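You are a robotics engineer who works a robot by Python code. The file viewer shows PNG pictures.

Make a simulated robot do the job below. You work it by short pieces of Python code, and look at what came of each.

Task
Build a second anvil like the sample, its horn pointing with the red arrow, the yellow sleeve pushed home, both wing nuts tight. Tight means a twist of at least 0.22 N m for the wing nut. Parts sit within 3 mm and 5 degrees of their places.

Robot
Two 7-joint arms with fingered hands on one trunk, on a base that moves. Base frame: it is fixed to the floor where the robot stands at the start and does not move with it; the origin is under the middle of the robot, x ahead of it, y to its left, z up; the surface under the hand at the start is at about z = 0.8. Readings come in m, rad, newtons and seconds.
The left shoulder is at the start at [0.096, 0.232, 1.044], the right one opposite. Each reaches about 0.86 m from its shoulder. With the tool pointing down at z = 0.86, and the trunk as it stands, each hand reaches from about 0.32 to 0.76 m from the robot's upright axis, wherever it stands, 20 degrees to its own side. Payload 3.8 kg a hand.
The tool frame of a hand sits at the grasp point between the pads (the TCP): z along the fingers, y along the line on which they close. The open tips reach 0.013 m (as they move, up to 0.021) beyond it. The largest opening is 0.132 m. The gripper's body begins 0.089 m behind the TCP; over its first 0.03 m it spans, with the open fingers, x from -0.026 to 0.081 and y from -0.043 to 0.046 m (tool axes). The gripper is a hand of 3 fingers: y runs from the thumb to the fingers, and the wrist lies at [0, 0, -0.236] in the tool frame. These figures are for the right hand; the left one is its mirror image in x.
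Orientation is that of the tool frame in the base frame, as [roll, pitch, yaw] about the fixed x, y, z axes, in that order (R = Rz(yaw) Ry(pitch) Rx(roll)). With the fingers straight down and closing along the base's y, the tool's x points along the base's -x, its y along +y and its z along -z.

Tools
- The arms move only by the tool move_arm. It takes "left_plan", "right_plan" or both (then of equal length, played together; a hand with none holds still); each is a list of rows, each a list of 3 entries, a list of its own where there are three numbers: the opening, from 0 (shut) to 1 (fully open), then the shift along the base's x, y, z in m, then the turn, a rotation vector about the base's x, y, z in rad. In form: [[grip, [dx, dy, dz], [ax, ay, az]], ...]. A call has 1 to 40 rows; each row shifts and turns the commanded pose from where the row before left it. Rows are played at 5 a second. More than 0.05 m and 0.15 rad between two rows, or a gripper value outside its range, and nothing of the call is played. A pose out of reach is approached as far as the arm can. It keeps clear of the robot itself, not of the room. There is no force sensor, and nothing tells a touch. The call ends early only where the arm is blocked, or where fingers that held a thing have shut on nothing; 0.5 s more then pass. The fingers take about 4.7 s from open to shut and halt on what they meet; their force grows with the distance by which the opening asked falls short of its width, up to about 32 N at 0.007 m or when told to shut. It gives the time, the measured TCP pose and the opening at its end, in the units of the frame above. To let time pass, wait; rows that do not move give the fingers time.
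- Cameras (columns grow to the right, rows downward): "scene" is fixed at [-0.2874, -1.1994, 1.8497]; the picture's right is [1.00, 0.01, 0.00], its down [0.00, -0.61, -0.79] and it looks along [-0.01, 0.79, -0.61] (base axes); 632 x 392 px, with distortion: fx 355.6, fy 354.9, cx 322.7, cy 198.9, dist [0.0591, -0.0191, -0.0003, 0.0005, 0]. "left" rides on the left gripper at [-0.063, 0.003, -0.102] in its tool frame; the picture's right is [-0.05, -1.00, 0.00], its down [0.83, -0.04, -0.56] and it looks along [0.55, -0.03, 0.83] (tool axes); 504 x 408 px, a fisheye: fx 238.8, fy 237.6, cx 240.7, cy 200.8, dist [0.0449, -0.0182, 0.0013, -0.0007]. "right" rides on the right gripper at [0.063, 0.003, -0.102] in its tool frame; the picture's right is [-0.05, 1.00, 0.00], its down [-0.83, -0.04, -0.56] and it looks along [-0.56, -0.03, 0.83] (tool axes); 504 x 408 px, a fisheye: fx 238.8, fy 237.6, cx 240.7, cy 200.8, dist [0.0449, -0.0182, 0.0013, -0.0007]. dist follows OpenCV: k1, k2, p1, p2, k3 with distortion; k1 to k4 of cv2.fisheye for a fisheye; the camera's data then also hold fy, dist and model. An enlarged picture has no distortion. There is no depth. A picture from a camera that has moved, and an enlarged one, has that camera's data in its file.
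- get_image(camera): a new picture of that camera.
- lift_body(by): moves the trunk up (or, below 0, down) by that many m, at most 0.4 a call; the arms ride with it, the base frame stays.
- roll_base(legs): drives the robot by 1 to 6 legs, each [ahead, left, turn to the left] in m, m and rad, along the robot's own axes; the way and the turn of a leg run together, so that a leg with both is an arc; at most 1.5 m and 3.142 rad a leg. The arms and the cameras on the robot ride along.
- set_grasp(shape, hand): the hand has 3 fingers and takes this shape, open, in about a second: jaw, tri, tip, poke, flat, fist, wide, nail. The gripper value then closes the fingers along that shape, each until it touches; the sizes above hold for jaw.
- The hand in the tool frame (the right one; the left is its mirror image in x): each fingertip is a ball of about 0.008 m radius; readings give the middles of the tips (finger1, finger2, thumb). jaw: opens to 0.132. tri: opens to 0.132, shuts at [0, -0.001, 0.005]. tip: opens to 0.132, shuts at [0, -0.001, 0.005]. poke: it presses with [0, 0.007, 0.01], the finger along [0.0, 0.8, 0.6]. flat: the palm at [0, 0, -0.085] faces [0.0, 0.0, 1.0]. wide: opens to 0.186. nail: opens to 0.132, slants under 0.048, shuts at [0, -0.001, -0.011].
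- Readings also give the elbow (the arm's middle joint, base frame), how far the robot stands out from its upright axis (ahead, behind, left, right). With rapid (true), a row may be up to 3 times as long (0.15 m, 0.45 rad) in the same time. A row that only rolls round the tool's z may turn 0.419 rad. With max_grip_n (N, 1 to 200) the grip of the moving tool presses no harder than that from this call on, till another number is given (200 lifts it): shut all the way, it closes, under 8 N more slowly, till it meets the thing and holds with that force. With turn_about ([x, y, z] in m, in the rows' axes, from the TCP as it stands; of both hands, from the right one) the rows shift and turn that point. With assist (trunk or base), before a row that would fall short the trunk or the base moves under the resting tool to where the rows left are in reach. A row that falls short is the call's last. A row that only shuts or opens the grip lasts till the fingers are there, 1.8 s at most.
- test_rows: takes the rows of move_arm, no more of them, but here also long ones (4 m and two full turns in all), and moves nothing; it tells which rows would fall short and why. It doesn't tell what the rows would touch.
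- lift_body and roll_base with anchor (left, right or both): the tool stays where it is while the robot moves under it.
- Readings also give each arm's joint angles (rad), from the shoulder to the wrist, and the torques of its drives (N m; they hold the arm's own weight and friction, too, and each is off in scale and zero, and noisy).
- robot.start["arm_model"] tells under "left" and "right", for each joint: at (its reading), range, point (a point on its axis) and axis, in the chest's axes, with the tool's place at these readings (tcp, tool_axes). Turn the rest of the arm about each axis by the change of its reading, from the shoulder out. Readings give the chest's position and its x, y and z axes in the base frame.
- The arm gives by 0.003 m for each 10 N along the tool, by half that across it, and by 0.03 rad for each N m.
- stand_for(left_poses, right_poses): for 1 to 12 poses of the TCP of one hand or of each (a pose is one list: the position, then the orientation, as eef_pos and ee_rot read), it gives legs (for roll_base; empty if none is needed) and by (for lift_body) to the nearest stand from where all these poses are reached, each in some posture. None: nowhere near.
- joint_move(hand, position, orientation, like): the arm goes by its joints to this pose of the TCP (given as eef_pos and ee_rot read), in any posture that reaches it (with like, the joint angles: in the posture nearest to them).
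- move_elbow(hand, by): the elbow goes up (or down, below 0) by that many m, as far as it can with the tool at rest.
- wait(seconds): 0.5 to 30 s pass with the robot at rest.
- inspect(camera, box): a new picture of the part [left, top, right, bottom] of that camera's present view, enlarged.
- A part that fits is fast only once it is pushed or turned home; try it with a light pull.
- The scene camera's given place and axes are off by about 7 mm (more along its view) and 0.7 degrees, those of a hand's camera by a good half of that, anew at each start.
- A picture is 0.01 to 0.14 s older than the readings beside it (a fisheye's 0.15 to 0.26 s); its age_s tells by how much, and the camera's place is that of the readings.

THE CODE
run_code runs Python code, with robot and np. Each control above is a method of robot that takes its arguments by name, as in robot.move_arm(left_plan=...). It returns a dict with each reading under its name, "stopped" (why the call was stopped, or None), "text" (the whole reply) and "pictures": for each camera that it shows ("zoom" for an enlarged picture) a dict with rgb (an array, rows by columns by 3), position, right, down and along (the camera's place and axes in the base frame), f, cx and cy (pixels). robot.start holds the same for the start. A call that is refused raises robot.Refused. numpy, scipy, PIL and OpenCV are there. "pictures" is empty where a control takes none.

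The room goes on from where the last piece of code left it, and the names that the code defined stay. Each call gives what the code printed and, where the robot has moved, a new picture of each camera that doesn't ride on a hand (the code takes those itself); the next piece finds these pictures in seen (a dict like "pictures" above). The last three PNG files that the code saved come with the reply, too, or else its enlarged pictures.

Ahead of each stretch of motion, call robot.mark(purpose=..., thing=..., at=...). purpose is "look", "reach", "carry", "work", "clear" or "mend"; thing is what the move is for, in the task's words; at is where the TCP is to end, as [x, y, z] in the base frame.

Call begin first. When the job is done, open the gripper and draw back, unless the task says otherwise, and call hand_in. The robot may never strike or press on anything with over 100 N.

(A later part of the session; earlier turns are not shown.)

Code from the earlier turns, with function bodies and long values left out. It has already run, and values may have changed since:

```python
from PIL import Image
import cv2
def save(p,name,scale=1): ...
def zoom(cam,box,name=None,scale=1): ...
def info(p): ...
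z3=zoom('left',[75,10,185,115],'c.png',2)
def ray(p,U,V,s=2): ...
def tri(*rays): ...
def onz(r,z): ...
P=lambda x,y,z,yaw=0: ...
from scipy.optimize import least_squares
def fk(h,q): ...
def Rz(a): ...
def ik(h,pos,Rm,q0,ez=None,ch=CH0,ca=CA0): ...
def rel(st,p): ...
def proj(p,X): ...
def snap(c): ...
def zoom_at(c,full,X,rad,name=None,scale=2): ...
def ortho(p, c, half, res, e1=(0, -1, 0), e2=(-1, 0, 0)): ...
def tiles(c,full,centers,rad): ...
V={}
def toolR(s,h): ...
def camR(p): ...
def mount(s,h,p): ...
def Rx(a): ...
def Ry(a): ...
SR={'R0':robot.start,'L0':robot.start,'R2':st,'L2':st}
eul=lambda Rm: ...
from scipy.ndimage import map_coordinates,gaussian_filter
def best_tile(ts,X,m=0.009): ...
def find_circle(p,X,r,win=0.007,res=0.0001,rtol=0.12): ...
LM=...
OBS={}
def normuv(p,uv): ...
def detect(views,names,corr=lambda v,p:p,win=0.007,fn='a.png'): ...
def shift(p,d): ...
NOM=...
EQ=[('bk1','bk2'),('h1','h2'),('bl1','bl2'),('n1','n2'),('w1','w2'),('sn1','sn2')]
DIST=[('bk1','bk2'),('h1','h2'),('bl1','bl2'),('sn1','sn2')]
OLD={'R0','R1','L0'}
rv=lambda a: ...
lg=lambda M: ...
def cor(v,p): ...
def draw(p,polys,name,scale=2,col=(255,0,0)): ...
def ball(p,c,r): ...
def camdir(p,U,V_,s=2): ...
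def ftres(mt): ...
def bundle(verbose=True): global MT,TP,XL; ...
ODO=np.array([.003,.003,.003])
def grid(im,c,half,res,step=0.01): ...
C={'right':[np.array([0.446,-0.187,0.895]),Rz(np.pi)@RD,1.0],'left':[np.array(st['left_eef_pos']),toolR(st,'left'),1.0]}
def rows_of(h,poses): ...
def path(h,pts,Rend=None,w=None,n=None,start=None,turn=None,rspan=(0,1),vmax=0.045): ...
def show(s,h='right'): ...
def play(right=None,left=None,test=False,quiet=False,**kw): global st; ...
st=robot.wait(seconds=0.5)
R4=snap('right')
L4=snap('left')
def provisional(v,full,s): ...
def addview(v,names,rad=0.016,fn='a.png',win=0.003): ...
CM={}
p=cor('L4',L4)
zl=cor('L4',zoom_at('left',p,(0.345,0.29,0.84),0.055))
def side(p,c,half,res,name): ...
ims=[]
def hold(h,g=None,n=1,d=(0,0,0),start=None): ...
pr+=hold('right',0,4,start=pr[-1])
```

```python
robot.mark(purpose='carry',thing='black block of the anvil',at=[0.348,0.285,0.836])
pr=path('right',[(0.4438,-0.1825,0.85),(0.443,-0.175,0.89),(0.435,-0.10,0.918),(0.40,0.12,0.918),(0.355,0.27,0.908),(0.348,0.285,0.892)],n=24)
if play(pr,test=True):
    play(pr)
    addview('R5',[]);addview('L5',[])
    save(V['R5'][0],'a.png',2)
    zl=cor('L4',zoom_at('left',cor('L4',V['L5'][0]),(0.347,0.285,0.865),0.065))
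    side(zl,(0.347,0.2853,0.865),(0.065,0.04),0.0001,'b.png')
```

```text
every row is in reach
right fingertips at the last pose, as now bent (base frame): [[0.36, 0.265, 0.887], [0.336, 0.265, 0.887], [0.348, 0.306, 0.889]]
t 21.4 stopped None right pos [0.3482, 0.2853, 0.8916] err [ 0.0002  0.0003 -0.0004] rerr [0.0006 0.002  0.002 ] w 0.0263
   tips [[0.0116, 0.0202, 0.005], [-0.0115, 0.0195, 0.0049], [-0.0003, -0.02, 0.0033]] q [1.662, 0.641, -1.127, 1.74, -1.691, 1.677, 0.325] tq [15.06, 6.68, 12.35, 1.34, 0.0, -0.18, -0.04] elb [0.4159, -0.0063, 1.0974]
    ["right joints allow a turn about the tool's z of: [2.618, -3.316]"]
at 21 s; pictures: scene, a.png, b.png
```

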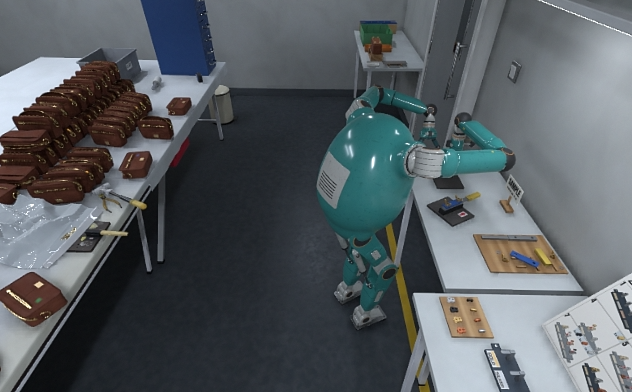

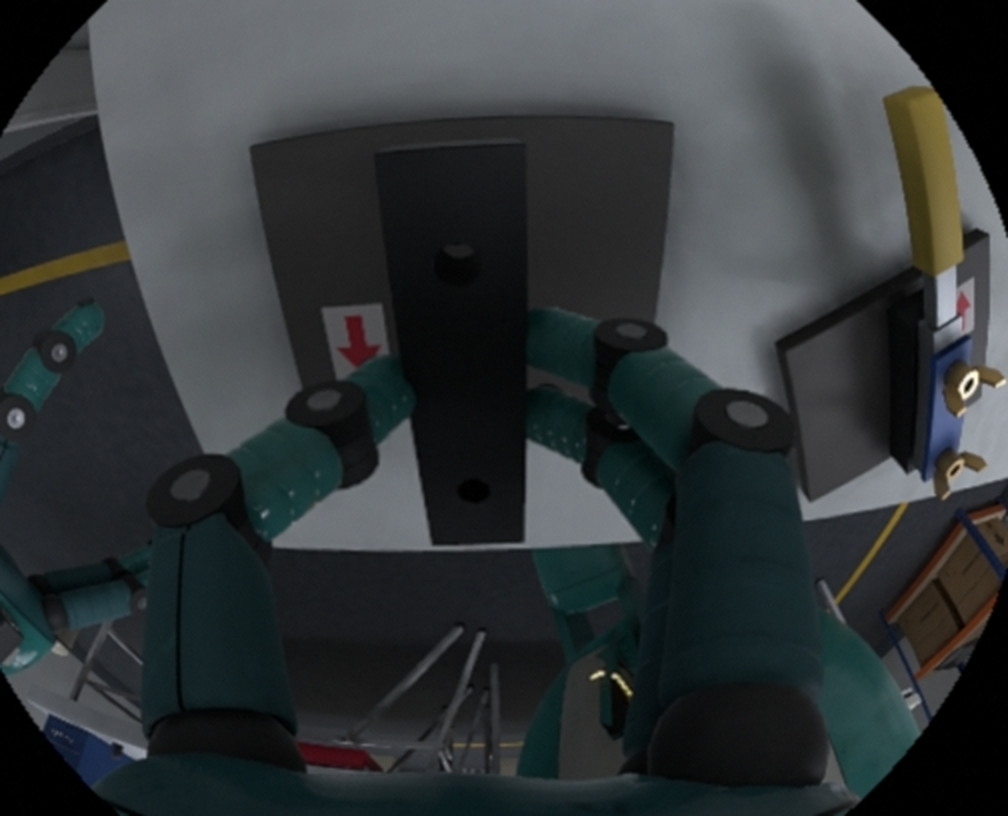

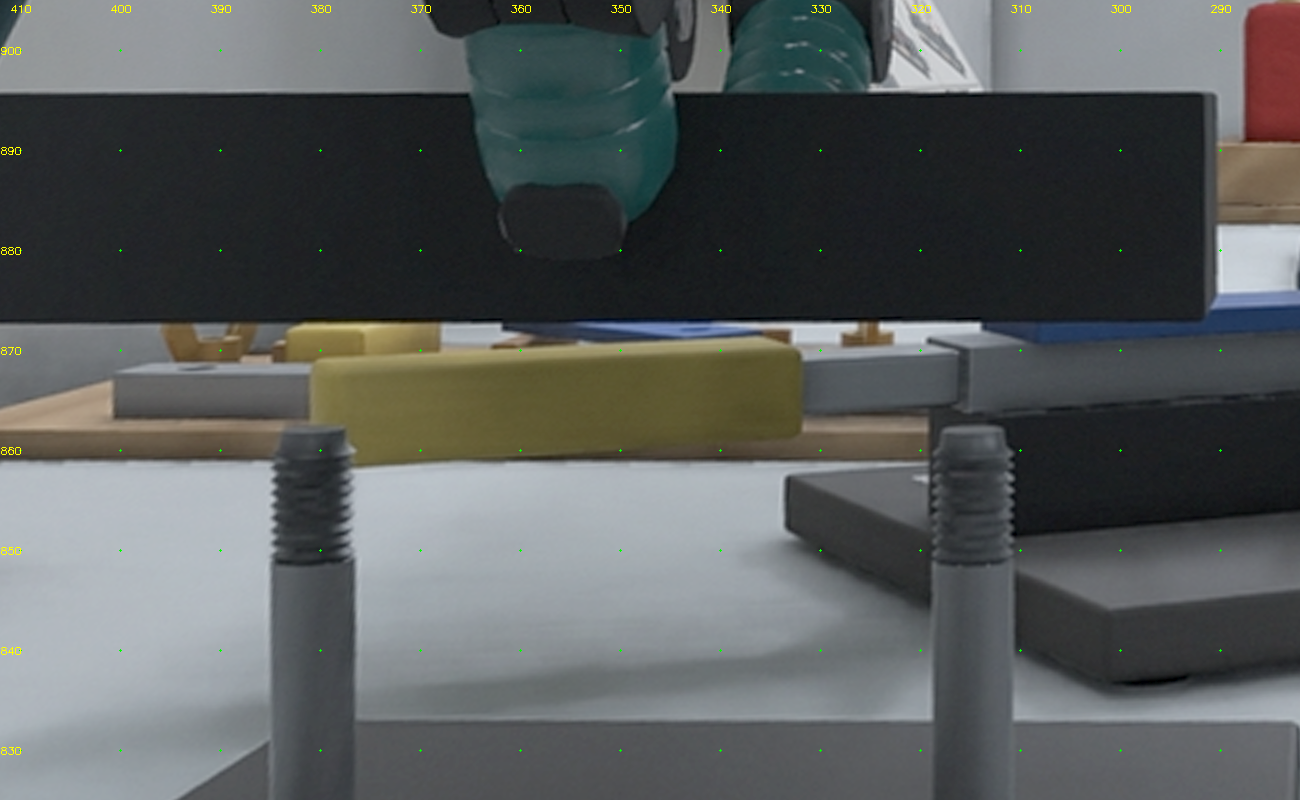

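```python
def find_corner(p,X,sx,sy,win=0.002,L=0.005,res=0.00008):
    # corner of a bright patch that extends from X along sx*x and sy*y
    out=np.array(X,float)
    for it in range(2):
        half=win+L+0.001
        im=ortho(p,out,half,res,e1=(sx,0,0),e2=(0,sy,0));g=gaussian_filter(im[...,1].astype(float),1.2);n=im.shape[0];c=n//2;w=int(win/res)
        a,b=(c+w,c+w+int(0.002/res)) if it==0 else (c+int(0.0006/res),c+int(0.003/res))
        def edge(pr):
            d=np.gradient(pr)[c-w:c+w];j=d.argmax();lo=max(0,j-6);ww=np.clip(d[lo:j+7]-0.3*d[j],0,None);return c-w+lo+(ww*np.arange(len(ww))).sum()/ww.sum()
        u=edge(g[a:b].mean(0));v=edge(g[:,a:b].mean(1))
        out=out+np.array([sx*(u-n/2)*res,sy*(v-n/2)*res,0])
    dbg=im.copy();cv2.drawMarker(dbg,(int(round(u)),int(round(v))),(0,255,0),0,20)
    return out,cv2.resize(dbg,(140,140),interpolation=cv2.INTER_AREA)
p5=cor('R5',V['R5'][0])
for U in ((321,307),(382,303)): print(onz(ray(p5,*U),0.816))
pz=cor('L0',z3)
lab=[onz(ray(pz,*U),0.816) for U in ((378,658),(479,664),(521,824),(428,820))];print(np.array(lab))
CS={'c1':(-1,-1),'c2':(-1,1),'c3':(1,1),'c4':(1,-1)}
for k,X in zip(CS,lab): LM[k]=(X+[-0.0008,0.0006,0],0)
EQ+= [('c1','c2'),('c2','c3'),('c3','c4')]
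def detc(items,fn='c.png'):
    ims=[]
    for v,ks in items:
        for k in ks:
            p=best_tile([cor(v,t) for t in V[v][1]],LM[k][0],0.006)
            if p is None: continue
            Xc,d=find_corner(p,LM[k][0],*CS[k],win=0.003);OBS[(v,k)]=normuv(p,proj(p,Xc)[0]);ims.append(d);print(v,k,Xc)
    while len(ims)%8: ims.append(np.zeros((140,140,3),np.uint8))
    Image.fromarray(np.vstack([np.hstack(ims[i:i+8]) for i in range(0,len(ims),8)])).save(fn)
V['R5'][1].extend(tiles('right',p5,[LM[k][0] for k in ('c1','c2','sn1','sn2')]+[(0.381,0.285,0.895),(0.315,0.285,0.895)],0.018))
detc([('R2',CS),('L0',CS),('L2',['c3','c4']),('R5',['c1','c2'])])
detect(['R5'],['sn1','sn2'],corr=cor,win=0.004,fn='b.png')
bundle(['R5','s1','s2','c1','c2'])
def holes(v,Xs,r=0.005,win=0.004):
    out=[];ims=[]
    for X in Xs:
        p=best_tile([cor(v,t) for t in V[v][1]],X);Xc,rr,uv,d=find_circle(p,X,r,win);out.append(Xc);ims.append(d);print('hole',Xc,round(rr,5))
    Image.fromarray(np.hstack(ims)).save('a.png')
    if len(Xs)==2:
        k=0.066/np.linalg.norm(out[1]-out[0]);out=[p['position']+k*(X-p['position']) for X in out];print('scaled',out)
    return np.array(out)
hh=holes('R5',[(0.315,0.285,0.8945),(0.381,0.285,0.8945)])
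```

```text
[0.3433 0.347  0.816 ]
[0.343  0.3215 0.816 ]
[[0.3439 0.3439 0.816 ]
 [0.3439 0.3175 0.816 ]
 [0.3062 0.3181 0.816 ]
 [0.3059 0.3442 0.816 ]]
R2 c1 [0.342  0.3455 0.816 ]
R2 c2 [0.3419 0.3195 0.816 ]
R2 c3 [0.304  0.3196 0.816 ]
R2 c4 [0.3041 0.3456 0.816 ]
L0 c1 [0.344  0.3439 0.816 ]
L0 c2 [0.3439 0.318  0.816 ]
L0 c3 [0.306  0.3181 0.816 ]
L0 c4 [0.3061 0.344  0.816 ]
L2 c3 [0.3037 0.321  0.816 ]
L2 c4 [0.3037 0.347  0.816 ]
R5 c1 [0.3424 0.3467 0.816 ]
R5 c2 [0.3429 0.3172 0.816 ]
R5 sn1 [0.2674 0.019  0.865 ] 0.00384
R5 sn2 [0.3238 0.0503 0.865 ] 0.00375
cost 556.2 mountR [ 0.0003  0.0018  0.0031 -0.0067 -0.0057 -0.001 ] [0.0003 0.0002 0.0003 0.0008 0.001  0.001 ] 
mountL [-0.0004 -0.0026  0.0046 -0.0015 -0.0017  0.0024] 
odo [-0.001   0.0018 -0.0009] pitch 0.06593
R5 [ 0.0003  0.0007  0.0001 -0.0029  0.0014  0.0054] [0.3485 0.286  0.8917]
c1 [0.3426 0.347  0.8165] [0.0004 0.0004 0.0006]
c2 [0.3429 0.3188 0.8168] [0.0004 0.0003 0.0006]
s1 [0.3155 0.2852 0.8636] [0.0003 0.0003 0.0005]
s2 [0.3815 0.285  0.8637] [0.0004 0.0003 0.0005]
outliers [(('R2', 'c1'), np.float64(6.2)), (('R2', 'c2'), np.float64(7.2)), (('L0', 'c1'), np.float64(7.7)), (('L0', 'c2'), np.float64(8.5)), (('R5', 'c1'), np.float64(8.1)), (('R5', 'c2'), np.float64(9.0)), (('R5', 'sn2'), np.float64(3.6))]
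hole [0.3164 0.287  0.8945] 0.00481
hole [0.3816 0.2873 0.8945] 0.00477
scaled [array([0.3152, 0.2871, 0.8932]), array([0.3812, 0.2874, 0.8932])]
at 21 s; pictures: c.png, b.png, a.png
```

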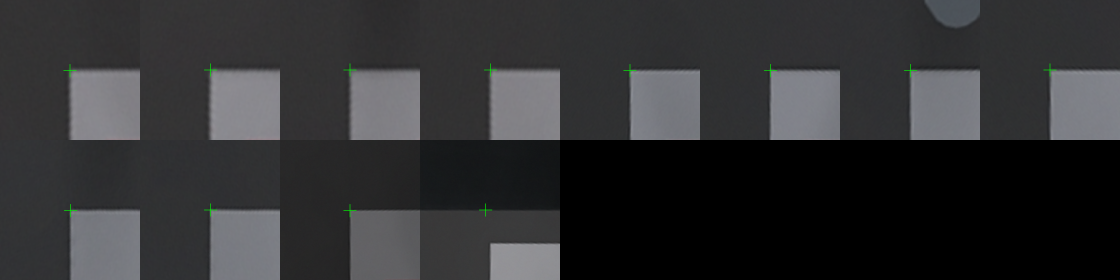

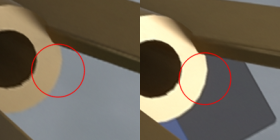

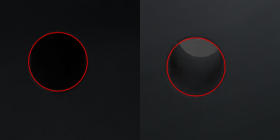

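```python
for k in ('c2','sn1','sn2'): OBS.pop(('R5',k))
provisional('R5',V['R5'][0],SR['R5']);bundle(False)
p=best_tile([cor('R5',t) for t in V['R5'][1]],LM['c2'][0],0.006)
Xc,d=find_corner(p,[0.343,0.3212,0.816],-1,1,win=0.0015);print(Xc);OBS[('R5','c2')]=normuv(p,proj(p,Xc)[0])
detect(['R5'],['sn1','sn2'],corr=lambda v,p:shift(cor(v,p),(0,0,0.0035)),win=0.005,fn='b.png')
bundle()
hh=holes('R5',[(0.315,0.285,0.8945),(0.381,0.285,0.8945)])
```

```text
cost 89.5 mountR [ 0.0001  0.0028  0.0031 -0.0035 -0.0042  0.0005] [0.0003 0.0003 0.0003 0.0009 0.001  0.0011] 
mountL [-0.0011 -0.0011  0.0053  0.0006 -0.0007  0.0019] 
odo [-0.0015  0.0012  0.0006] pitch 0.06604
outliers []
[0.3427 0.3211 0.816 ]
R5 sn1 [0.2656 0.0193 0.8651] 0.00431
R5 sn2 [0.3232 0.0517 0.8651] 0.00429
cost 135.6 mountR [ 0.0004  0.003   0.0029 -0.0036 -0.0042 -0.0014] [0.0003 0.0002 0.0003 0.0008 0.001  0.001 ] 
mountL [-0.0009  0.0004  0.006   0.0022 -0.0004  0.0002] 
odo [-0.0016  0.0005  0.0006] pitch 0.06615
L0 [-0.0014 -0.0001  0.0002 -0.0014  0.     -0.0006] [0.2858 0.1063 1.0884]
L2 [ 0.0001  0.0001 -0.0003  0.001   0.0003  0.0004] [0.1449 0.3159 1.1879]
L4 [-0.0007  0.0011 -0.0003  0.0002  0.0003 -0.0002] [0.2813 0.4592 0.8375]
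R0 [ 0.0006 -0.0004 -0.     -0.0004 -0.0017 -0.002 ] [ 0.3185 -0.1933  1.1293]
R1 [-0.      0.0009  0.0004 -0.0007 -0.0015 -0.0004] [ 0.3183 -0.1932  1.2289]
R2 [-0.0004 -0.0002 -0.0001 -0.0008  0.0013 -0.0002] [0.3113 0.0643 1.2291]
R3 [-0.0004 -0.0003 -0.0005  0.0006 -0.0002  0.0004] [ 0.4461 -0.1869  0.8946]
R4 [-0.0004  0.0008 -0.0006  0.0002 -0.0011 -0.0009] [ 0.4445 -0.1823  0.8517]
R5 [ 0.0007 -0.0013  0.0017 -0.0018 -0.      0.0014] [0.3489 0.284  0.8933]
bk1 [ 0.4109 -0.1824  0.8293] [0.0003 0.0003 0.0004]
bk2 [ 0.4771 -0.1822  0.8293] [0.0003 0.0003 0.0004]
bl1 [ 0.4647 -0.2387  0.8204] [0.0004 0.0003 0.0005]
bl2 [ 0.5141 -0.2827  0.8204] [0.0004 0.0004 0.0005]
c1 [0.3412 0.3473 0.8128] [0.0004 0.0004 0.0006]
c2 [0.3412 0.3213 0.8127] [0.0004 0.0003 0.0006]
c3 [0.303  0.3214 0.8127] [0.0004 0.0003 0.0006]
c4 [0.303  0.3475 0.8127] [0.0004 0.0004 0.0006]
h1 [ 0.5054 -0.144   0.8193] [0.0003 0.0003 0.0005]
h2 [ 0.5716 -0.1455  0.8193] [0.0004 0.0003 0.0005]
n1 [ 0.4176 -0.2614  0.8175] [0.0004 0.0003 0.0005]
n2 [ 0.6069 -0.2404  0.8175] [0.0005 0.0004 0.0005]
s1 [0.314  0.2859 0.8615] [0.0004 0.0003 0.0005]
s2 [0.3801 0.2857 0.8616] [0.0004 0.0003 0.0005]
sn1 [0.2668 0.0172 0.864 ] [0.0003 0.0003 0.0004]
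sn2 [0.3244 0.0497 0.864 ] [0.0003 0.0003 0.0004]
w1 [ 0.4122 -0.2182  0.809 ] [0.0004 0.0003 0.0005]
w2 [ 0.6138 -0.2936  0.809 ] [0.0005 0.0004 0.0005]
outliers []
hole [0.3154 0.2844 0.8945] 0.00489
hole [0.3816 0.2845 0.8945] 0.00487
scaled [array([0.3157, 0.2844, 0.8948]), array([0.3817, 0.2845, 0.8948])]
at 21 s; pictures: b.png, a.png
```

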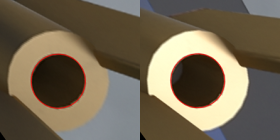

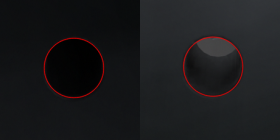

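```python
import inspect as _i
def bundle(verbose=True):
    global MT,TP,XL
    vs=sorted({v for v,k in OBS});ks=sorted({k for v,k in OBS})
    nv=len(vs);hi=np.array([0 if v[0]=='R' else 1 for v in vs]);HN=('right','left')
    T0=np.array([SR[v][HN[i]+'_eef_pos'] for v,i in zip(vs,hi)]);TR=np.array([toolR(SR[v],HN[i]) for v,i in zip(vs,hi)])
    CP=np.array([V[v][0]['position'] for v in vs]);CR=np.array([camR(V[v][0]) for v in vs])
    Np=np.array([NOM[h][0] for h in HN]);NR=np.array([NOM[h][1] for h in HN]);old=np.array([v in OLD for v in vs])
    oi=np.array([vs.index(v) for v,k in OBS]);ok=np.array([ks.index(k) for v,k in OBS]);E=np.array([np.r_[u,1] for u in OBS.values()]);E/=np.linalg.norm(E,axis=1)[:,None]
    eq=np.array([(ks.index(a),ks.index(b)) for a,b in EQ if a in ks and b in ks]);ds=np.array([(ks.index(a),ks.index(b)) for a,b in DIST if a in ks and b in ks]);X0=np.array([LM[k][0] for k in ks])
    def unpack(x):
        m=x[:12].reshape(2,6);d=x[16:16+6*nv].reshape(nv,6)
        return Np+m[:,:3],rv(m[:,3:].copy())@NR,T0+d[:,:3],rv(d[:,3:].copy())@TR,x[16+6*nv:].reshape(-1,3),d
    mv=lambda A,b:np.einsum('nij,nj->ni',A,b)
    def res(x,parts=False):
        mp,mR,t,Rt,xl,d=unpack(x)
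        o=t+mv(Rt,mp[hi]);Rc=Rt@mR[hi];Q=Rz(x[14]);o[old]=o[old]@Q.T+[x[12],x[13],0];Rc[old]=Q@Rc[old]
        dd=mv(Rc[oi].transpose(0,2,1),xl[ok]-o[oi]);n=np.linalg.norm(dd,axis=1)[:,None];ro=(dd/n-E)/np.hypot(0.0002,0.00006/n)
        if parts: return ro
        return np.concatenate([np.ravel(a) for a in (x[:12]/np.tile([.004]*3+[.007]*3,2),x[12:15]/ODO,(x[15]-0.066)/0.00005,ftres((mp[0],mR[0]))/0.0005,d[:,:3]/0.0012,d[:,3:]/0.003,(t+mv(Rt,Np[hi])-CP)/0.002,lg(Rt@NR[hi]@CR.transpose(0,2,1))/0.003,
            (xl[eq[:,0],2]-xl[eq[:,1],2])/0.00012,(np.linalg.norm(xl[ds[:,0]]-xl[ds[:,1]],axis=1)-x[15])/0.0001,(xl-X0)/0.1,ro)])
    s=least_squares(res,np.r_[np.zeros(15),0.066,np.zeros(6*nv),X0.ravel()],x_scale=0.001)
    mp,mR,t,Rt,xl,d=unpack(s.x);MT={h:(mp[i],mR[i]) for i,h in enumerate(HN)};TP.update({v:(t[i],Rt[i]) for i,v in enumerate(vs)});XL={k:xl[i] for i,k in enumerate(ks)}
    print('cost',round(2*s.cost,1),'mountR',s.x[:6],'mountL',s.x[6:12],'odo',s.x[12:15])
    for i,v in enumerate(vs):
        if verbose is True or (verbose and v in verbose): print(v,d[i],t[i])
    for i,k in enumerate(ks):
        if verbose is True or (verbose and k in verbose): print(k,XL[k])
    out=[(k,round(np.linalg.norm(e),1)) for k,e in zip(OBS,res(s.x,True)) if np.linalg.norm(e)>2.5]
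    print('outliers',out)
    if not out:
        for k in ks: LM[k]=(XL[k].copy(),LM[k][1])
V['L4'][1].extend(tiles('left',cor('L4',V['L5'][0]),[(0.322,0.334,0.813)],0.03))
detc([('L4',CS)])
bundle()
hh=holes('R5',[(0.315,0.285,0.8945),(0.381,0.285,0.8945)])
print('d',hh-np.array([XL['s1'],XL['s2']]))
def circ(c,r,n=40): t=np.linspace(0,2*np.pi,n);return np.array(c)+r*np.c_[np.cos(t),np.sin(t),0*t]
def bright(p,g=0.55): q=dict(p);q['rgb']=np.clip(255*(p['rgb']/255.)**g,0,255).astype(np.uint8);return q
p=best_tile([cor('R5',t) for t in V['R5'][1]],hh[1])
draw(bright(p),[circ(XL['s2'],0.003),circ(hh[1],0.0049),circ(hh[1]-[0,0,0.022],0.0049)],'b.png')
```

```text
L4 c1 [0.3416 0.3441 0.8128]
L4 c2 [0.3416 0.3177 0.8127]
L4 c3 [0.3032 0.3177 0.8127]
L4 c4 [0.3041 0.3495 0.8127]
cost 309.1 mountR [ 0.0002  0.0031  0.0029 -0.0024 -0.0035 -0.0006] mountL [ 0.      0.0001  0.0052  0.0027 -0.0053 -0.001 ] odo [-0.001   0.0016 -0.0009]
L0 [-0.0017 -0.0005 -0.0008 -0.0005  0.0038 -0.0016] [0.2855 0.1059 1.0874]
L2 [ 0.0004 -0.     -0.0009  0.001   0.0031 -0.002 ] [0.1452 0.3158 1.1873]
L4 [-0.0016  0.0017  0.0009  0.0068 -0.0001  0.0037] [0.2804 0.4598 0.8387]
R0 [ 0.0005 -0.0003  0.     -0.0003 -0.0017 -0.0012] [ 0.3184 -0.1932  1.1293]
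R1 [-0.0001  0.0014  0.0004 -0.0011 -0.0015  0.0002] [ 0.3182 -0.1927  1.2289]
R2 [-0.      0.     -0.0006  0.0003  0.001  -0.0008] [0.3117 0.0645 1.2286]
R3 [-0.0006 -0.0002 -0.0005  0.0003 -0.0002 -0.    ] [ 0.4459 -0.1868  0.8946]
R4 [-0.0006  0.001  -0.0005 -0.0004 -0.0017 -0.0013] [ 0.4443 -0.1821  0.8518]
R5 [ 0.001  -0.0022  0.0023 -0.001  -0.0001  0.0008] [0.3492 0.2831 0.8939]
bk1 [ 0.4108 -0.1821  0.8295]
bk2 [ 0.4769 -0.182   0.8295]
bl1 [ 0.4645 -0.2384  0.8206]
bl2 [ 0.5138 -0.2824  0.8206]
c1 [0.3417 0.3464 0.8138]
c2 [0.3417 0.3205 0.8136]
c3 [0.3036 0.3208 0.8134]
c4 [0.3042 0.3475 0.8125]
h1 [ 0.5053 -0.1439  0.8196]
h2 [ 0.5713 -0.1455  0.8196]
n1 [ 0.4175 -0.261   0.8177]
n2 [ 0.6066 -0.2403  0.8177]
s1 [0.3147 0.2858 0.8613]
s2 [0.3808 0.2856 0.8614]
sn1 [0.2672 0.0174 0.8644]
sn2 [0.3248 0.0498 0.8644]
w1 [ 0.4121 -0.2179  0.8092]
w2 [ 0.6134 -0.2935  0.8092]
outliers [(('R2', 'c4'), np.float64(2.6)), (('L0', 'c4'), np.float64(5.0)), (('L2', 'c3'), np.float64(3.3)), (('L2', 'c4'), np.float64(2.9)), (('L4', 'c1'), np.float64(2.6)), (('L4', 'c3'), np.float64(5.4)), (('L4', 'c4'), np.float64(7.7))]
hole [0.3151 0.2835 0.8945] 0.00491
hole [0.3817 0.2836 0.8945] 0.00489
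scaled [array([0.3159, 0.2835, 0.8953]), array([0.3819, 0.2835, 0.8953])]
d [[ 0.0012 -0.0023  0.0339]
 [ 0.0011 -0.0021  0.0339]]
at 21 s; pictures: c.png, a.png, b.png
```

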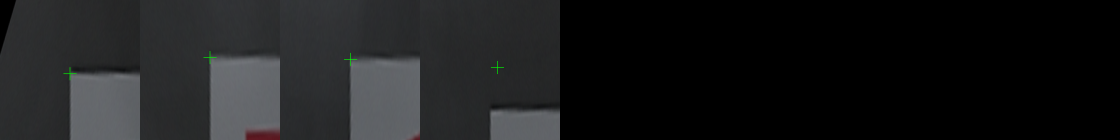

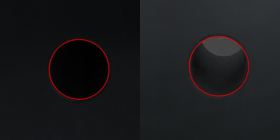

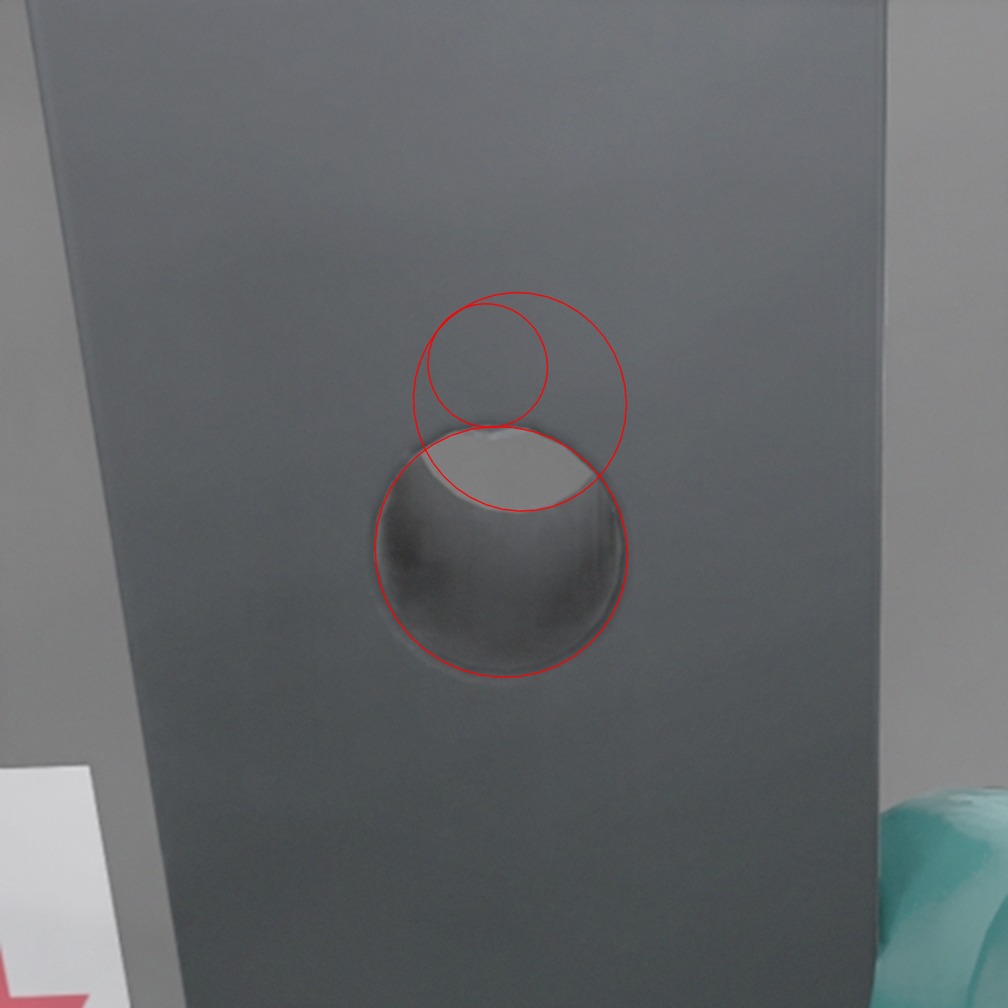

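```python
for k in CS: OBS.pop(('L4',k))
V['L5']=(V['L5'][0],V['L4'][1]);TP['L5']=TP['L4']
OBS[('L5','s1')]=normuv(zl,proj(zl,[0.347-(972.5-650)*1e-4,0.2853,0.865-(429-400)*1e-4])[0]);OBS[('L5','s2')]=normuv(zl,proj(zl,[0.347-(313-650)*1e-4,0.2853,0.865-(429.5-400)*1e-4])[0])
print(OBS[('L5','s1')],OBS[('L4','s1')])
detc([('L5',CS)])
bundle(['R5','L5','L4','s1','s2','c1','c2','c3','c4'])
hh=holes('R5',[(0.315,0.285,0.8945),(0.381,0.285,0.8945)])
print('d',hh-np.array([XL['s1'],XL['s2']]))
p=cor('L5',zl);o,d=ray(zl,*proj(zl,[0.347-(1204-650)*1e-4,0.2853,0.865+(400-93)*1e-4])[0],s=1)
o,d=ray(p,*proj(zl,[0.347-(1204-650)*1e-4,0.2853,0.865+(400-93)*1e-4])[0],s=1)
print('block corner by left cam',o+d*(hh[0][1]+0.015-o[1])/d[1],'expected x',hh[0][0]-0.025)
```

```text
[0.0919 0.4448] [0.0933 0.4451]
L5 c1 [0.3423 0.3439 0.8128]
L5 c2 [0.3422 0.3181 0.8127]
L5 c3 [0.3036 0.318  0.8127]
L5 c4 [0.3006 0.349  0.8127]
cost 531.4 mountR [ 0.0003  0.0028  0.0029 -0.0031 -0.0036 -0.0024] mountL [-0.0001 -0.0012  0.0052 -0.0016 -0.0023  0.0017] odo [-0.0009  0.0009  0.0011]
L4 [-0.0015  0.002  -0.0005  0.0004  0.0002 -0.0007] [0.2805 0.4601 0.8373]
L5 [-0.      0.     -0.0003  0.003   0.0005 -0.0066] [0.2823 0.4584 0.8376]
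R5 [ 0.0004 -0.0019  0.0029  0.0003 -0.      0.0011] [0.3486 0.2834 0.8945]
c1 [0.3411 0.3468 0.8146]
c2 [0.341  0.3209 0.8144]
c3 [0.303  0.321  0.8141]
c4 [0.3021 0.3477 0.8132]
s1 [0.3139 0.286  0.8617]
s2 [0.3798 0.286  0.8616]
outliers [(('L0', 's2'), np.float64(2.8)), (('R2', 'c4'), np.float64(5.5)), (('L0', 'c4'), np.float64(5.3)), (('L2', 'c3'), np.float64(5.2)), (('L2', 'c4'), np.float64(5.6)), (('L5', 's1'), np.float64(3.1)), (('L5', 's2'), np.float64(4.2)), (('L5', 'c1'), np.float64(3.5)), (('L5', 'c3'), np.float64(7.5)), (('L5', 'c4'), np.float64(11.6))]
hole [0.314  0.2839 0.8945] 0.00494
hole [0.3809 0.2841 0.8945] 0.00492
scaled [array([0.3154, 0.2838, 0.8959]), array([0.3814, 0.284 , 0.8959])]
d [[ 0.0015 -0.0022  0.0342]
 [ 0.0016 -0.0019  0.0343]]
block corner by left cam [0.2908 0.2988 0.8953] expected x 0.2903630069512456
at 21 s; pictures: c.png, a.png
```

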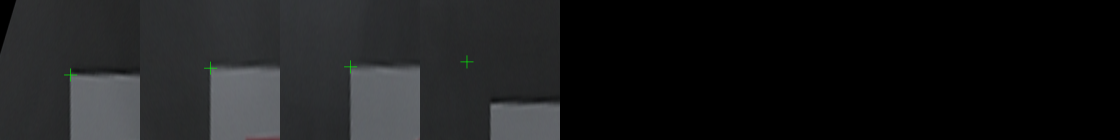

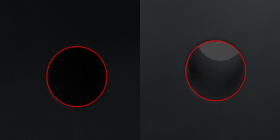

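```python
OBS.pop(('L5','c4'));bundle(['R5','L5','s1','s2','c1','c2','c3','c4'])
hh=holes('R5',[(0.315,0.285,0.8945),(0.381,0.285,0.8945)])
def misfit(hh):
    d=hh-np.array([XL['s1'],XL['s2']]);ya=(d[1,1]-d[0,1])/0.066;print('d',d,'yaw',ya);return d.mean(0),ya
d,ya=misfit(hh)
assert abs(d[0]-0.0015)<0.0008 and abs(d[1]+0.002)<0.0008
p0=C['right'][0];xy=p0[:2]-d[:2]
pr=path('right',[(*xy,p0[2]-0.007)],Rz(-ya)@C['right'][1],n=3);pr+=path('right',[(*xy,p0[2]-0.017)],n=4,start=pr[-1])
play(pr)
def look(tag,Xs,r=0.005,cs=('c1','c2'),sn=('sn1','sn2'),off=(0.0006,-0.002,0.0027)):
    v='R'+tag;full=snap('right');provisional(v,full,st);TP[v]=(TP[v][0]+off,TP[v][1])
    V[v]=(full,tiles('right',cor(v,full),[LM[k][0] for k in list(cs)+list(sn)]+list(Xs),0.016))
    ims=[]
    for k in cs:
        p=best_tile([cor(v,t) for t in V[v][1]],LM[k][0],0.006);Xc,dd=find_corner(p,LM[k][0],*CS[k],win=0.0015);OBS[(v,k)]=normuv(p,proj(p,Xc)[0]);ims.append(dd);print(k,Xc-LM[k][0])
    for k in sn:
        p=best_tile([cor(v,t) for t in V[v][1]],LM[k][0],0.006)
        if p is None: continue
        Xc,rr,uv,dd=find_circle(p,LM[k][0],LM[k][1],0.004);OBS[(v,k)]=normuv(p,uv);ims.append(dd);print(k,Xc-LM[k][0])
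    Image.fromarray(np.hstack(ims)).save('c.png')
    return v
def sideview(c,half,res=0.0001,name='b.png'):
    full=snap('left');z=cor('L5',zoom_at('left',cor('L5',full),c,max(half)));side(z,c,half,res,name);return z
v=look('6',[(0.314,0.286,0.879),(0.380,0.286,0.879)],cs=('c1',))
bundle([v]);hh=holes(v,[(0.314,0.286,0.879),(0.380,0.286,0.879)]);misfit(hh)
zl=sideview((0.347,0.286,0.85),(0.07,0.04))
```

```text
cost 54.6 mountR [ 0.0002  0.003   0.0029 -0.0027 -0.0034 -0.0008] mountL [-0.0011 -0.0005  0.0058  0.0013 -0.0007  0.0006] odo [-0.0011  0.0013  0.0001]
L5 [-0.001   0.0011 -0.0003 -0.     -0.0002 -0.0004] [0.2813 0.4595 0.8376]
R5 [ 0.0011 -0.0022  0.0026 -0.0006 -0.0001  0.0007] [0.3493 0.2831 0.8942]
c1 [0.3417 0.3467 0.8138]
c2 [0.3417 0.3207 0.8138]
c3 [0.3036 0.3207 0.8138]
c4 [0.3036 0.3468 0.8138]
s1 [0.3145 0.2857 0.8616]
s2 [0.3806 0.2856 0.8615]
outliers []
hole [0.3149 0.2837 0.8945] 0.00493
hole [0.3816 0.2837 0.8945] 0.00491
scaled [array([0.316 , 0.2836, 0.8956]), array([0.382 , 0.2837, 0.8956])]
d [[ 0.0015 -0.0021  0.034 ]
 [ 0.0014 -0.002   0.0341]] yaw 0.0025788659677105524
t 22.9 stopped None right pos [0.3459, 0.2874, 0.8816] err [-0.0007  0.0004  0.0066] rerr [0.0046 0.     0.0036] w 0.0267
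   tips [[0.0116, 0.0202, 0.005], [-0.0115, 0.0195, 0.0049], [-0.0003, -0.02, 0.0033]] q [1.648, 0.63, -1.14, 1.731, -1.712, 1.662, 0.321] tq [10.19, 3.56, 5.71, 0.36, -0.39, -0.85, -0.06] elb [0.4163, -0.0024, 1.0953]
    ["right joints allow a turn about the tool's z of: [2.793, -3.316]"]
c1 [ 0.    -0.001  0.   ]
sn1 [-0.0023 -0.0005  0.    ]
sn2 [-0.0024 -0.0027  0.    ]
cost 91.0 mountR [ 0.0004  0.0029  0.0029 -0.0032 -0.0045 -0.0021] mountL [-0.001  -0.0004  0.006   0.0015 -0.001   0.0003] odo [-0.0012  0.0016 -0.0008]
R6 [ 0.0008 -0.0003  0.0014 -0.0016  0.0044  0.0082] [0.3467 0.2871 0.883 ]
outliers []
hole [0.3152 0.2824 0.879 ] 0.0044
hole [0.3837 0.2872 0.879 ] 0.00432
scaled [array([0.3189, 0.2824, 0.883 ]), array([0.3847, 0.287 , 0.883 ])]
d [[ 0.0044 -0.0033  0.0215]
 [ 0.0042  0.0014  0.0215]] yaw 0.07161209939064926
at 23 s; pictures: scene, c.png, a.png, b.png
```

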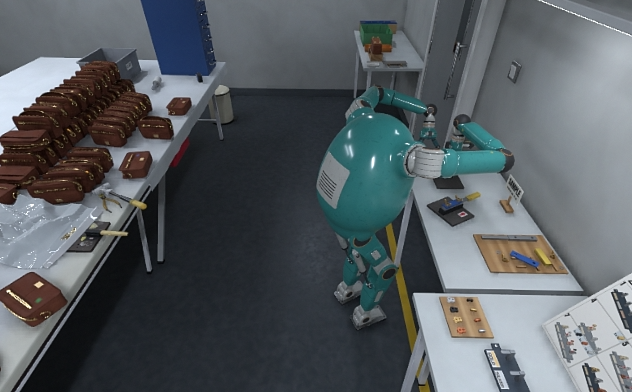

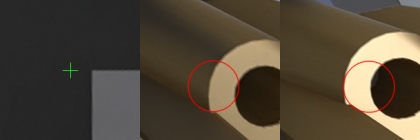

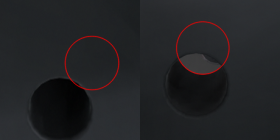

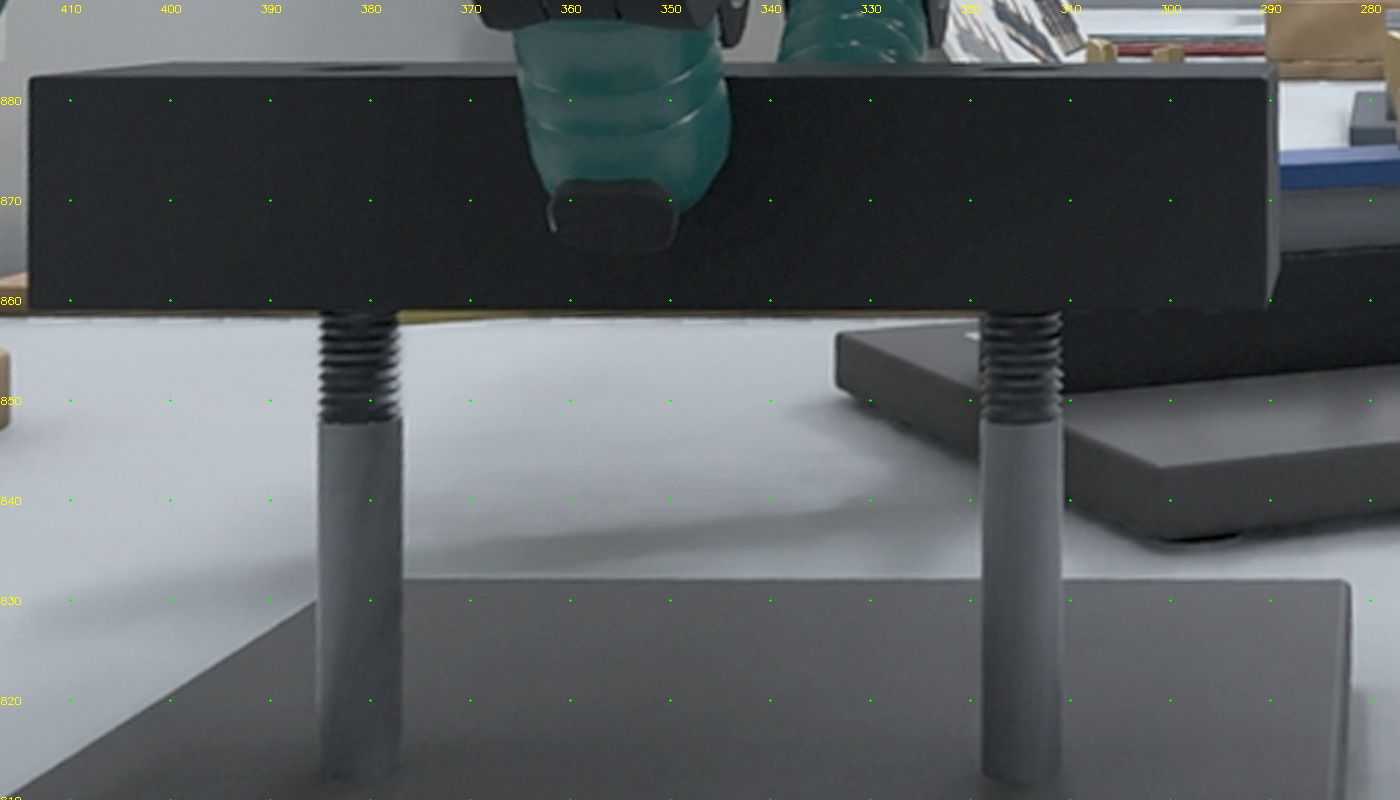

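```python
for k in ('c1','sn1','sn2'): OBS.pop(('R6',k))
bundle(False)
def relook(v,cs=('c1','c2'),sn=('sn1','sn2'),off=(0,0,0),win=0.003):
    provisional(v,V[v][0],SR[v]);TP[v]=(TP[v][0]+off,TP[v][1])
    ims=[];sh=np.zeros(3)
    for i,k in enumerate(cs):
        p=best_tile([cor(v,t) for t in V[v][1]],LM[k][0],0.005)
        if p is None: continue
        Xc,dd=find_corner(p,LM[k][0]+sh,*CS[k],win=win if i==0 else 0.0012);OBS[(v,k)]=normuv(p,proj(p,Xc)[0]);ims.append(dd);sh=Xc-LM[k][0];print(k,sh)
    for k in sn:
        p=best_tile([cor(v,t) for t in V[v][1]],LM[k][0],0.005)
        if p is None: continue
        Xc,rr,uv,dd=find_circle(p,LM[k][0],LM[k][1],0.009,rtol=0.06);OBS[(v,k)]=normuv(p,uv);ims.append(dd);print(k,Xc-LM[k][0])
    Image.fromarray(np.hstack(ims)).save('c.png')
for k in ('sn1','sn2','n1','n2'): LM[k]=(LM[k][0],0.00425)
V['R6'][1].extend(tiles('right',cor('R6',V['R6'][0]),[LM['c2'][0]],0.016))
relook('R6',cs=('c1',))
bundle(['R6','s1','s2']);hh=holes('R6',[(0.314,0.286,0.8835),(0.380,0.286,0.8835)]);misfit(hh)
p=best_tile([cor('R6',t) for t in V['R6'][1]],hh[1])
draw(bright(p),[circ(XL['s2'],0.003),circ(XL['s2']-[0,0,0.0025],0.004),circ(hh[1],0.0049),circ(hh[1]-[0,0,0.022],0.0049)],'b.png')
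print(st['text'])
```

```text
cost 54.6 mountR [ 0.0002  0.003   0.0029 -0.0027 -0.0034 -0.0008] mountL [-0.0011 -0.0005  0.0058  0.0013 -0.0007  0.0006] odo [-0.0011  0.0013  0.0001]
outliers []
c1 [-0.0017 -0.      0.    ]
sn1 [-0.001   0.0002  0.    ]
sn2 [-0.0012  0.0001  0.    ]
cost 57.5 mountR [ 0.0003  0.0029  0.0029 -0.0029 -0.0034 -0.0012] mountL [-0.0009 -0.0003  0.0057  0.0013 -0.0006  0.0002] odo [-0.0011  0.0012  0.0002]
R6 [ 0.0012  0.0001  0.0001 -0.0001  0.0001  0.0006] [0.3471 0.2875 0.8817]
s1 [0.3142 0.2857 0.8617]
s2 [0.3802 0.2856 0.8617]
outliers []
hole [0.314  0.2881 0.8835] 0.00486
hole [0.3798 0.288  0.8835] 0.00488
scaled [array([0.3138, 0.2881, 0.8833]), array([0.3798, 0.288 , 0.8833])]
d [[-0.0004  0.0024  0.0216]
 [-0.0005  0.0024  0.0216]] yaw 0.00024429784277174403
clock: 22.9
left_eef_pos: [0.2807, 0.4579, 0.8379]
left_ee_rot: [3.141, -0.433, -1.57]
left_width: 0.1318
left_shape: jaw
left_fingertips: [[-0.0128, 0.0739, 0.0052], [0.0116, 0.0733, 0.0057], [0.0002, -0.0751, 0.0037]]
left_joint angles: [1.463, 1.157, -1.241, 1.663, -1.229, 1.246, 0.253]
left_joint torques: [12.47, 7.06, 6.92, 0.07, 0.37, -0.03, 0.05]
left_elbow: [-0.0056, 0.6315, 1.1096]
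right_eef_pos: [0.3459, 0.2874, 0.8816]
right_ee_rot: [-3.137, 0.0, 0.006]
right_width: 0.0267
right_shape: jaw
right_fingertips: [[0.0116, 0.0202, 0.005], [-0.0115, 0.0195, 0.0049], [-0.0003, -0.02, 0.0033]]
right_joint angles: [1.648, 0.63, -1.14, 1.731, -1.712, 1.662, 0.321]
right_joint torques: [10.19, 3.56, 5.71, 0.36, -0.39, -0.85, -0.06]
right_elbow: [0.4163, -0.0024, 1.0953]
right joints allow a turn about the tool's z of: [2.793, -3.316]
trunk travel left (down, up): [-0.431, 0.051]
robot x, y, heading: [-0.0548, 0.0892, 0.48]
stands out: [0.574, 0.28, 0.528, 0.359]
chest position: [-0.0418, 0.0989, 1.1336]
chest axes: [[0.8402, 0.4333, -0.326], [-0.4583, 0.8888, 0.0001], [0.2898, 0.1493, 0.9454]]
at 23 s; pictures: c.png, a.png, b.png
```

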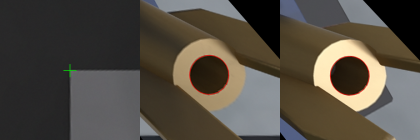

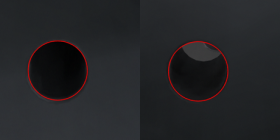

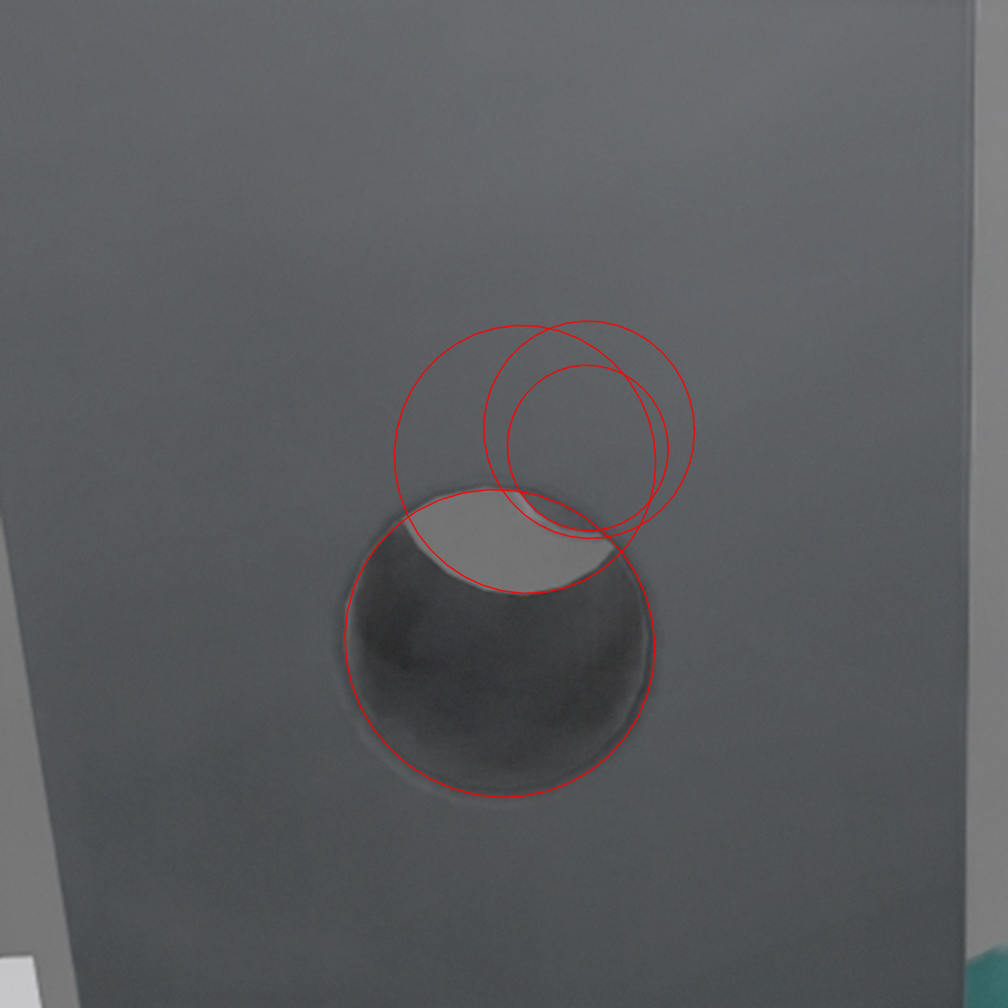

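```python
for k in [k for k in OBS if k[0]=='R5']: OBS.pop(k)
robot.mark(purpose='mend',thing='black block of the anvil',at=[0.347,0.285,0.876])
p0=C['right'][0];xy=p0[:2]+[0.0004,-0.0021]
pr=path('right',[(p0[0],p0[1]-0.0005,0.8815),(*xy,0.8825)],n=3);pr+=path('right',[(*xy,0.8765)],n=4,start=pr[-1]);pr+=hold('right',n=1,start=pr[-1])
play(pr)
st=robot.wait(seconds=0.5)
def look(tag,Xs,cs=('c1','c2'),sn=('sn1','sn2')):
    v='R'+tag;full=snap('right');provisional(v,full,st)
    V[v]=(full,tiles('right',cor(v,full),[LM[k][0] for k in list(cs)+list(sn)]+list(Xs),0.017))
    relook(v,cs,sn);bundle([v]);print('true-cmd',TP[v][0]-C['right'][0],lg(TP[v][1]@C['right'][1].T));return v
z=st['right_eef_pos'][2]+0.0017
v=look('7',[(0.314,0.286,z),(0.380,0.286,z)],cs=('c1',))
hh=holes(v,[(0.314,0.286,z),(0.380,0.286,z)]);misfit(hh)
zl=sideview((0.347,0.286,0.85),(0.07,0.04))
```

```text
t 24.6 stopped None right pos [0.3475, 0.2843, 0.8763] err [ 0.0005 -0.0006 -0.0002] rerr [0.0036 0.002  0.0036] w 0.0265
   tips [[0.0116, 0.0202, 0.005], [-0.0115, 0.0195, 0.0049], [-0.0003, -0.02, 0.0033]] q [1.639, 0.635, -1.145, 1.742, -1.717, 1.655, 0.325] tq [15.08, 5.61, 12.09, 1.47, -0.1, -0.12, 0.04] elb [0.4166, -0.0069, 1.0937]
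    ["right joints allow a turn about the tool's z of: [2.793, -3.316]"]
c1 [-0.0004 -0.0006  0.    ]
sn1 [-0.0011 -0.0026  0.    ]
sn2 [-0.0007 -0.0025  0.    ]
cost 43.5 mountR [ 0.0003  0.0029  0.0029 -0.0029 -0.0035 -0.0009] mountL [-0.0005 -0.0006  0.0053  0.0009 -0.0007  0.0004] odo [-0.0009  0.001   0.0002]
R7 [ 0.      0.0002 -0.0001  0.0003 -0.0007  0.0008] [0.3473 0.2846 0.8763]
outliers []
true-cmd [ 0.0003 -0.0003 -0.0002] [0.0039 0.0014 0.0044]
hole [0.3142 0.2851 0.8781] 0.0049
hole [0.3802 0.285  0.8781] 0.00485
scaled [array([0.3142, 0.2851, 0.878 ]), array([0.3802, 0.285 , 0.878 ])]
d [[-0.0002 -0.0001  0.0156]
 [-0.0002 -0.0001  0.0156]] yaw -0.0008559628284171056
at 25 s; pictures: scene, c.png, a.png, b.png
```

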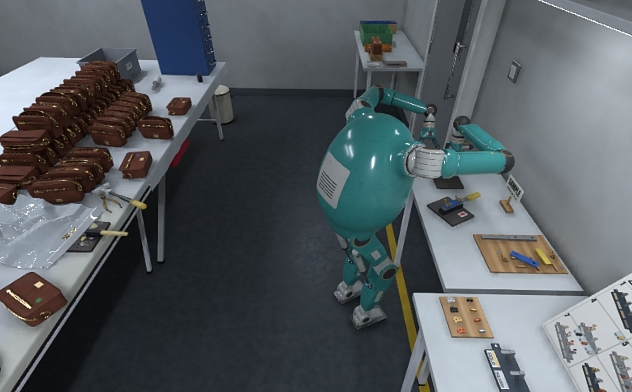

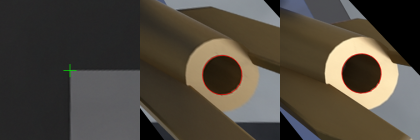

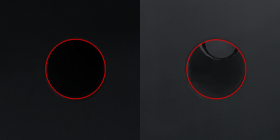

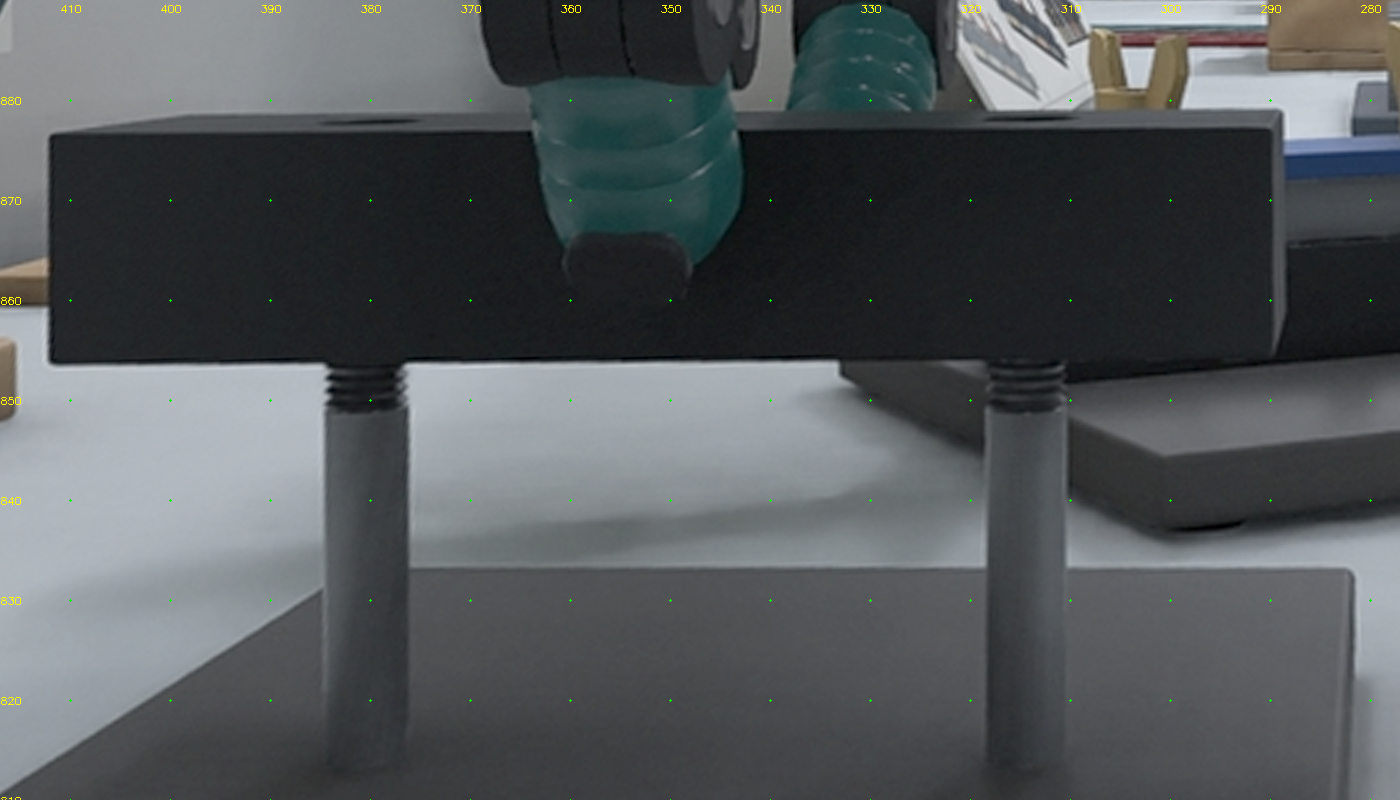

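```python
robot.mark(purpose='carry',thing='black block of the anvil',at=[0.347,0.285,0.834])
print(XL['c1'],XL['s1'],XL['s2'],XL['h1'],XL['h2'])
p0=C['right'][0]
play(path('right',[(p0[0]+0.0002,p0[1],0.8338)],n=9))
st=robot.wait(seconds=0.5)
zl=sideview((0.347,0.286,0.84),(0.07,0.04))
```

```text
[0.3415 0.3462 0.8147] [0.3143 0.2852 0.8624] [0.3804 0.2851 0.8624] [ 0.5052 -0.1439  0.8203] [ 0.5711 -0.1454  0.8203]
t 27.2 stopped None right pos [0.3472, 0.2847, 0.8344] err [ 0.     -0.0002  0.0006] rerr [0.0036 0.     0.0036] w 0.0265
   tips [[0.0116, 0.0202, 0.005], [-0.012, 0.0195, 0.005], [-0.0003, -0.02, 0.0033]] q [1.58, 0.614, -1.192, 1.716, -1.789, 1.595, 0.307] tq [14.2, 4.74, 10.61, 1.21, -0.07, -0.14, -0.01] elb [0.4123, -0.0062, 1.0677]
    ["right joints allow a turn about the tool's z of: [2.793, -3.316]"]
at 28 s; pictures: scene, b.png
```

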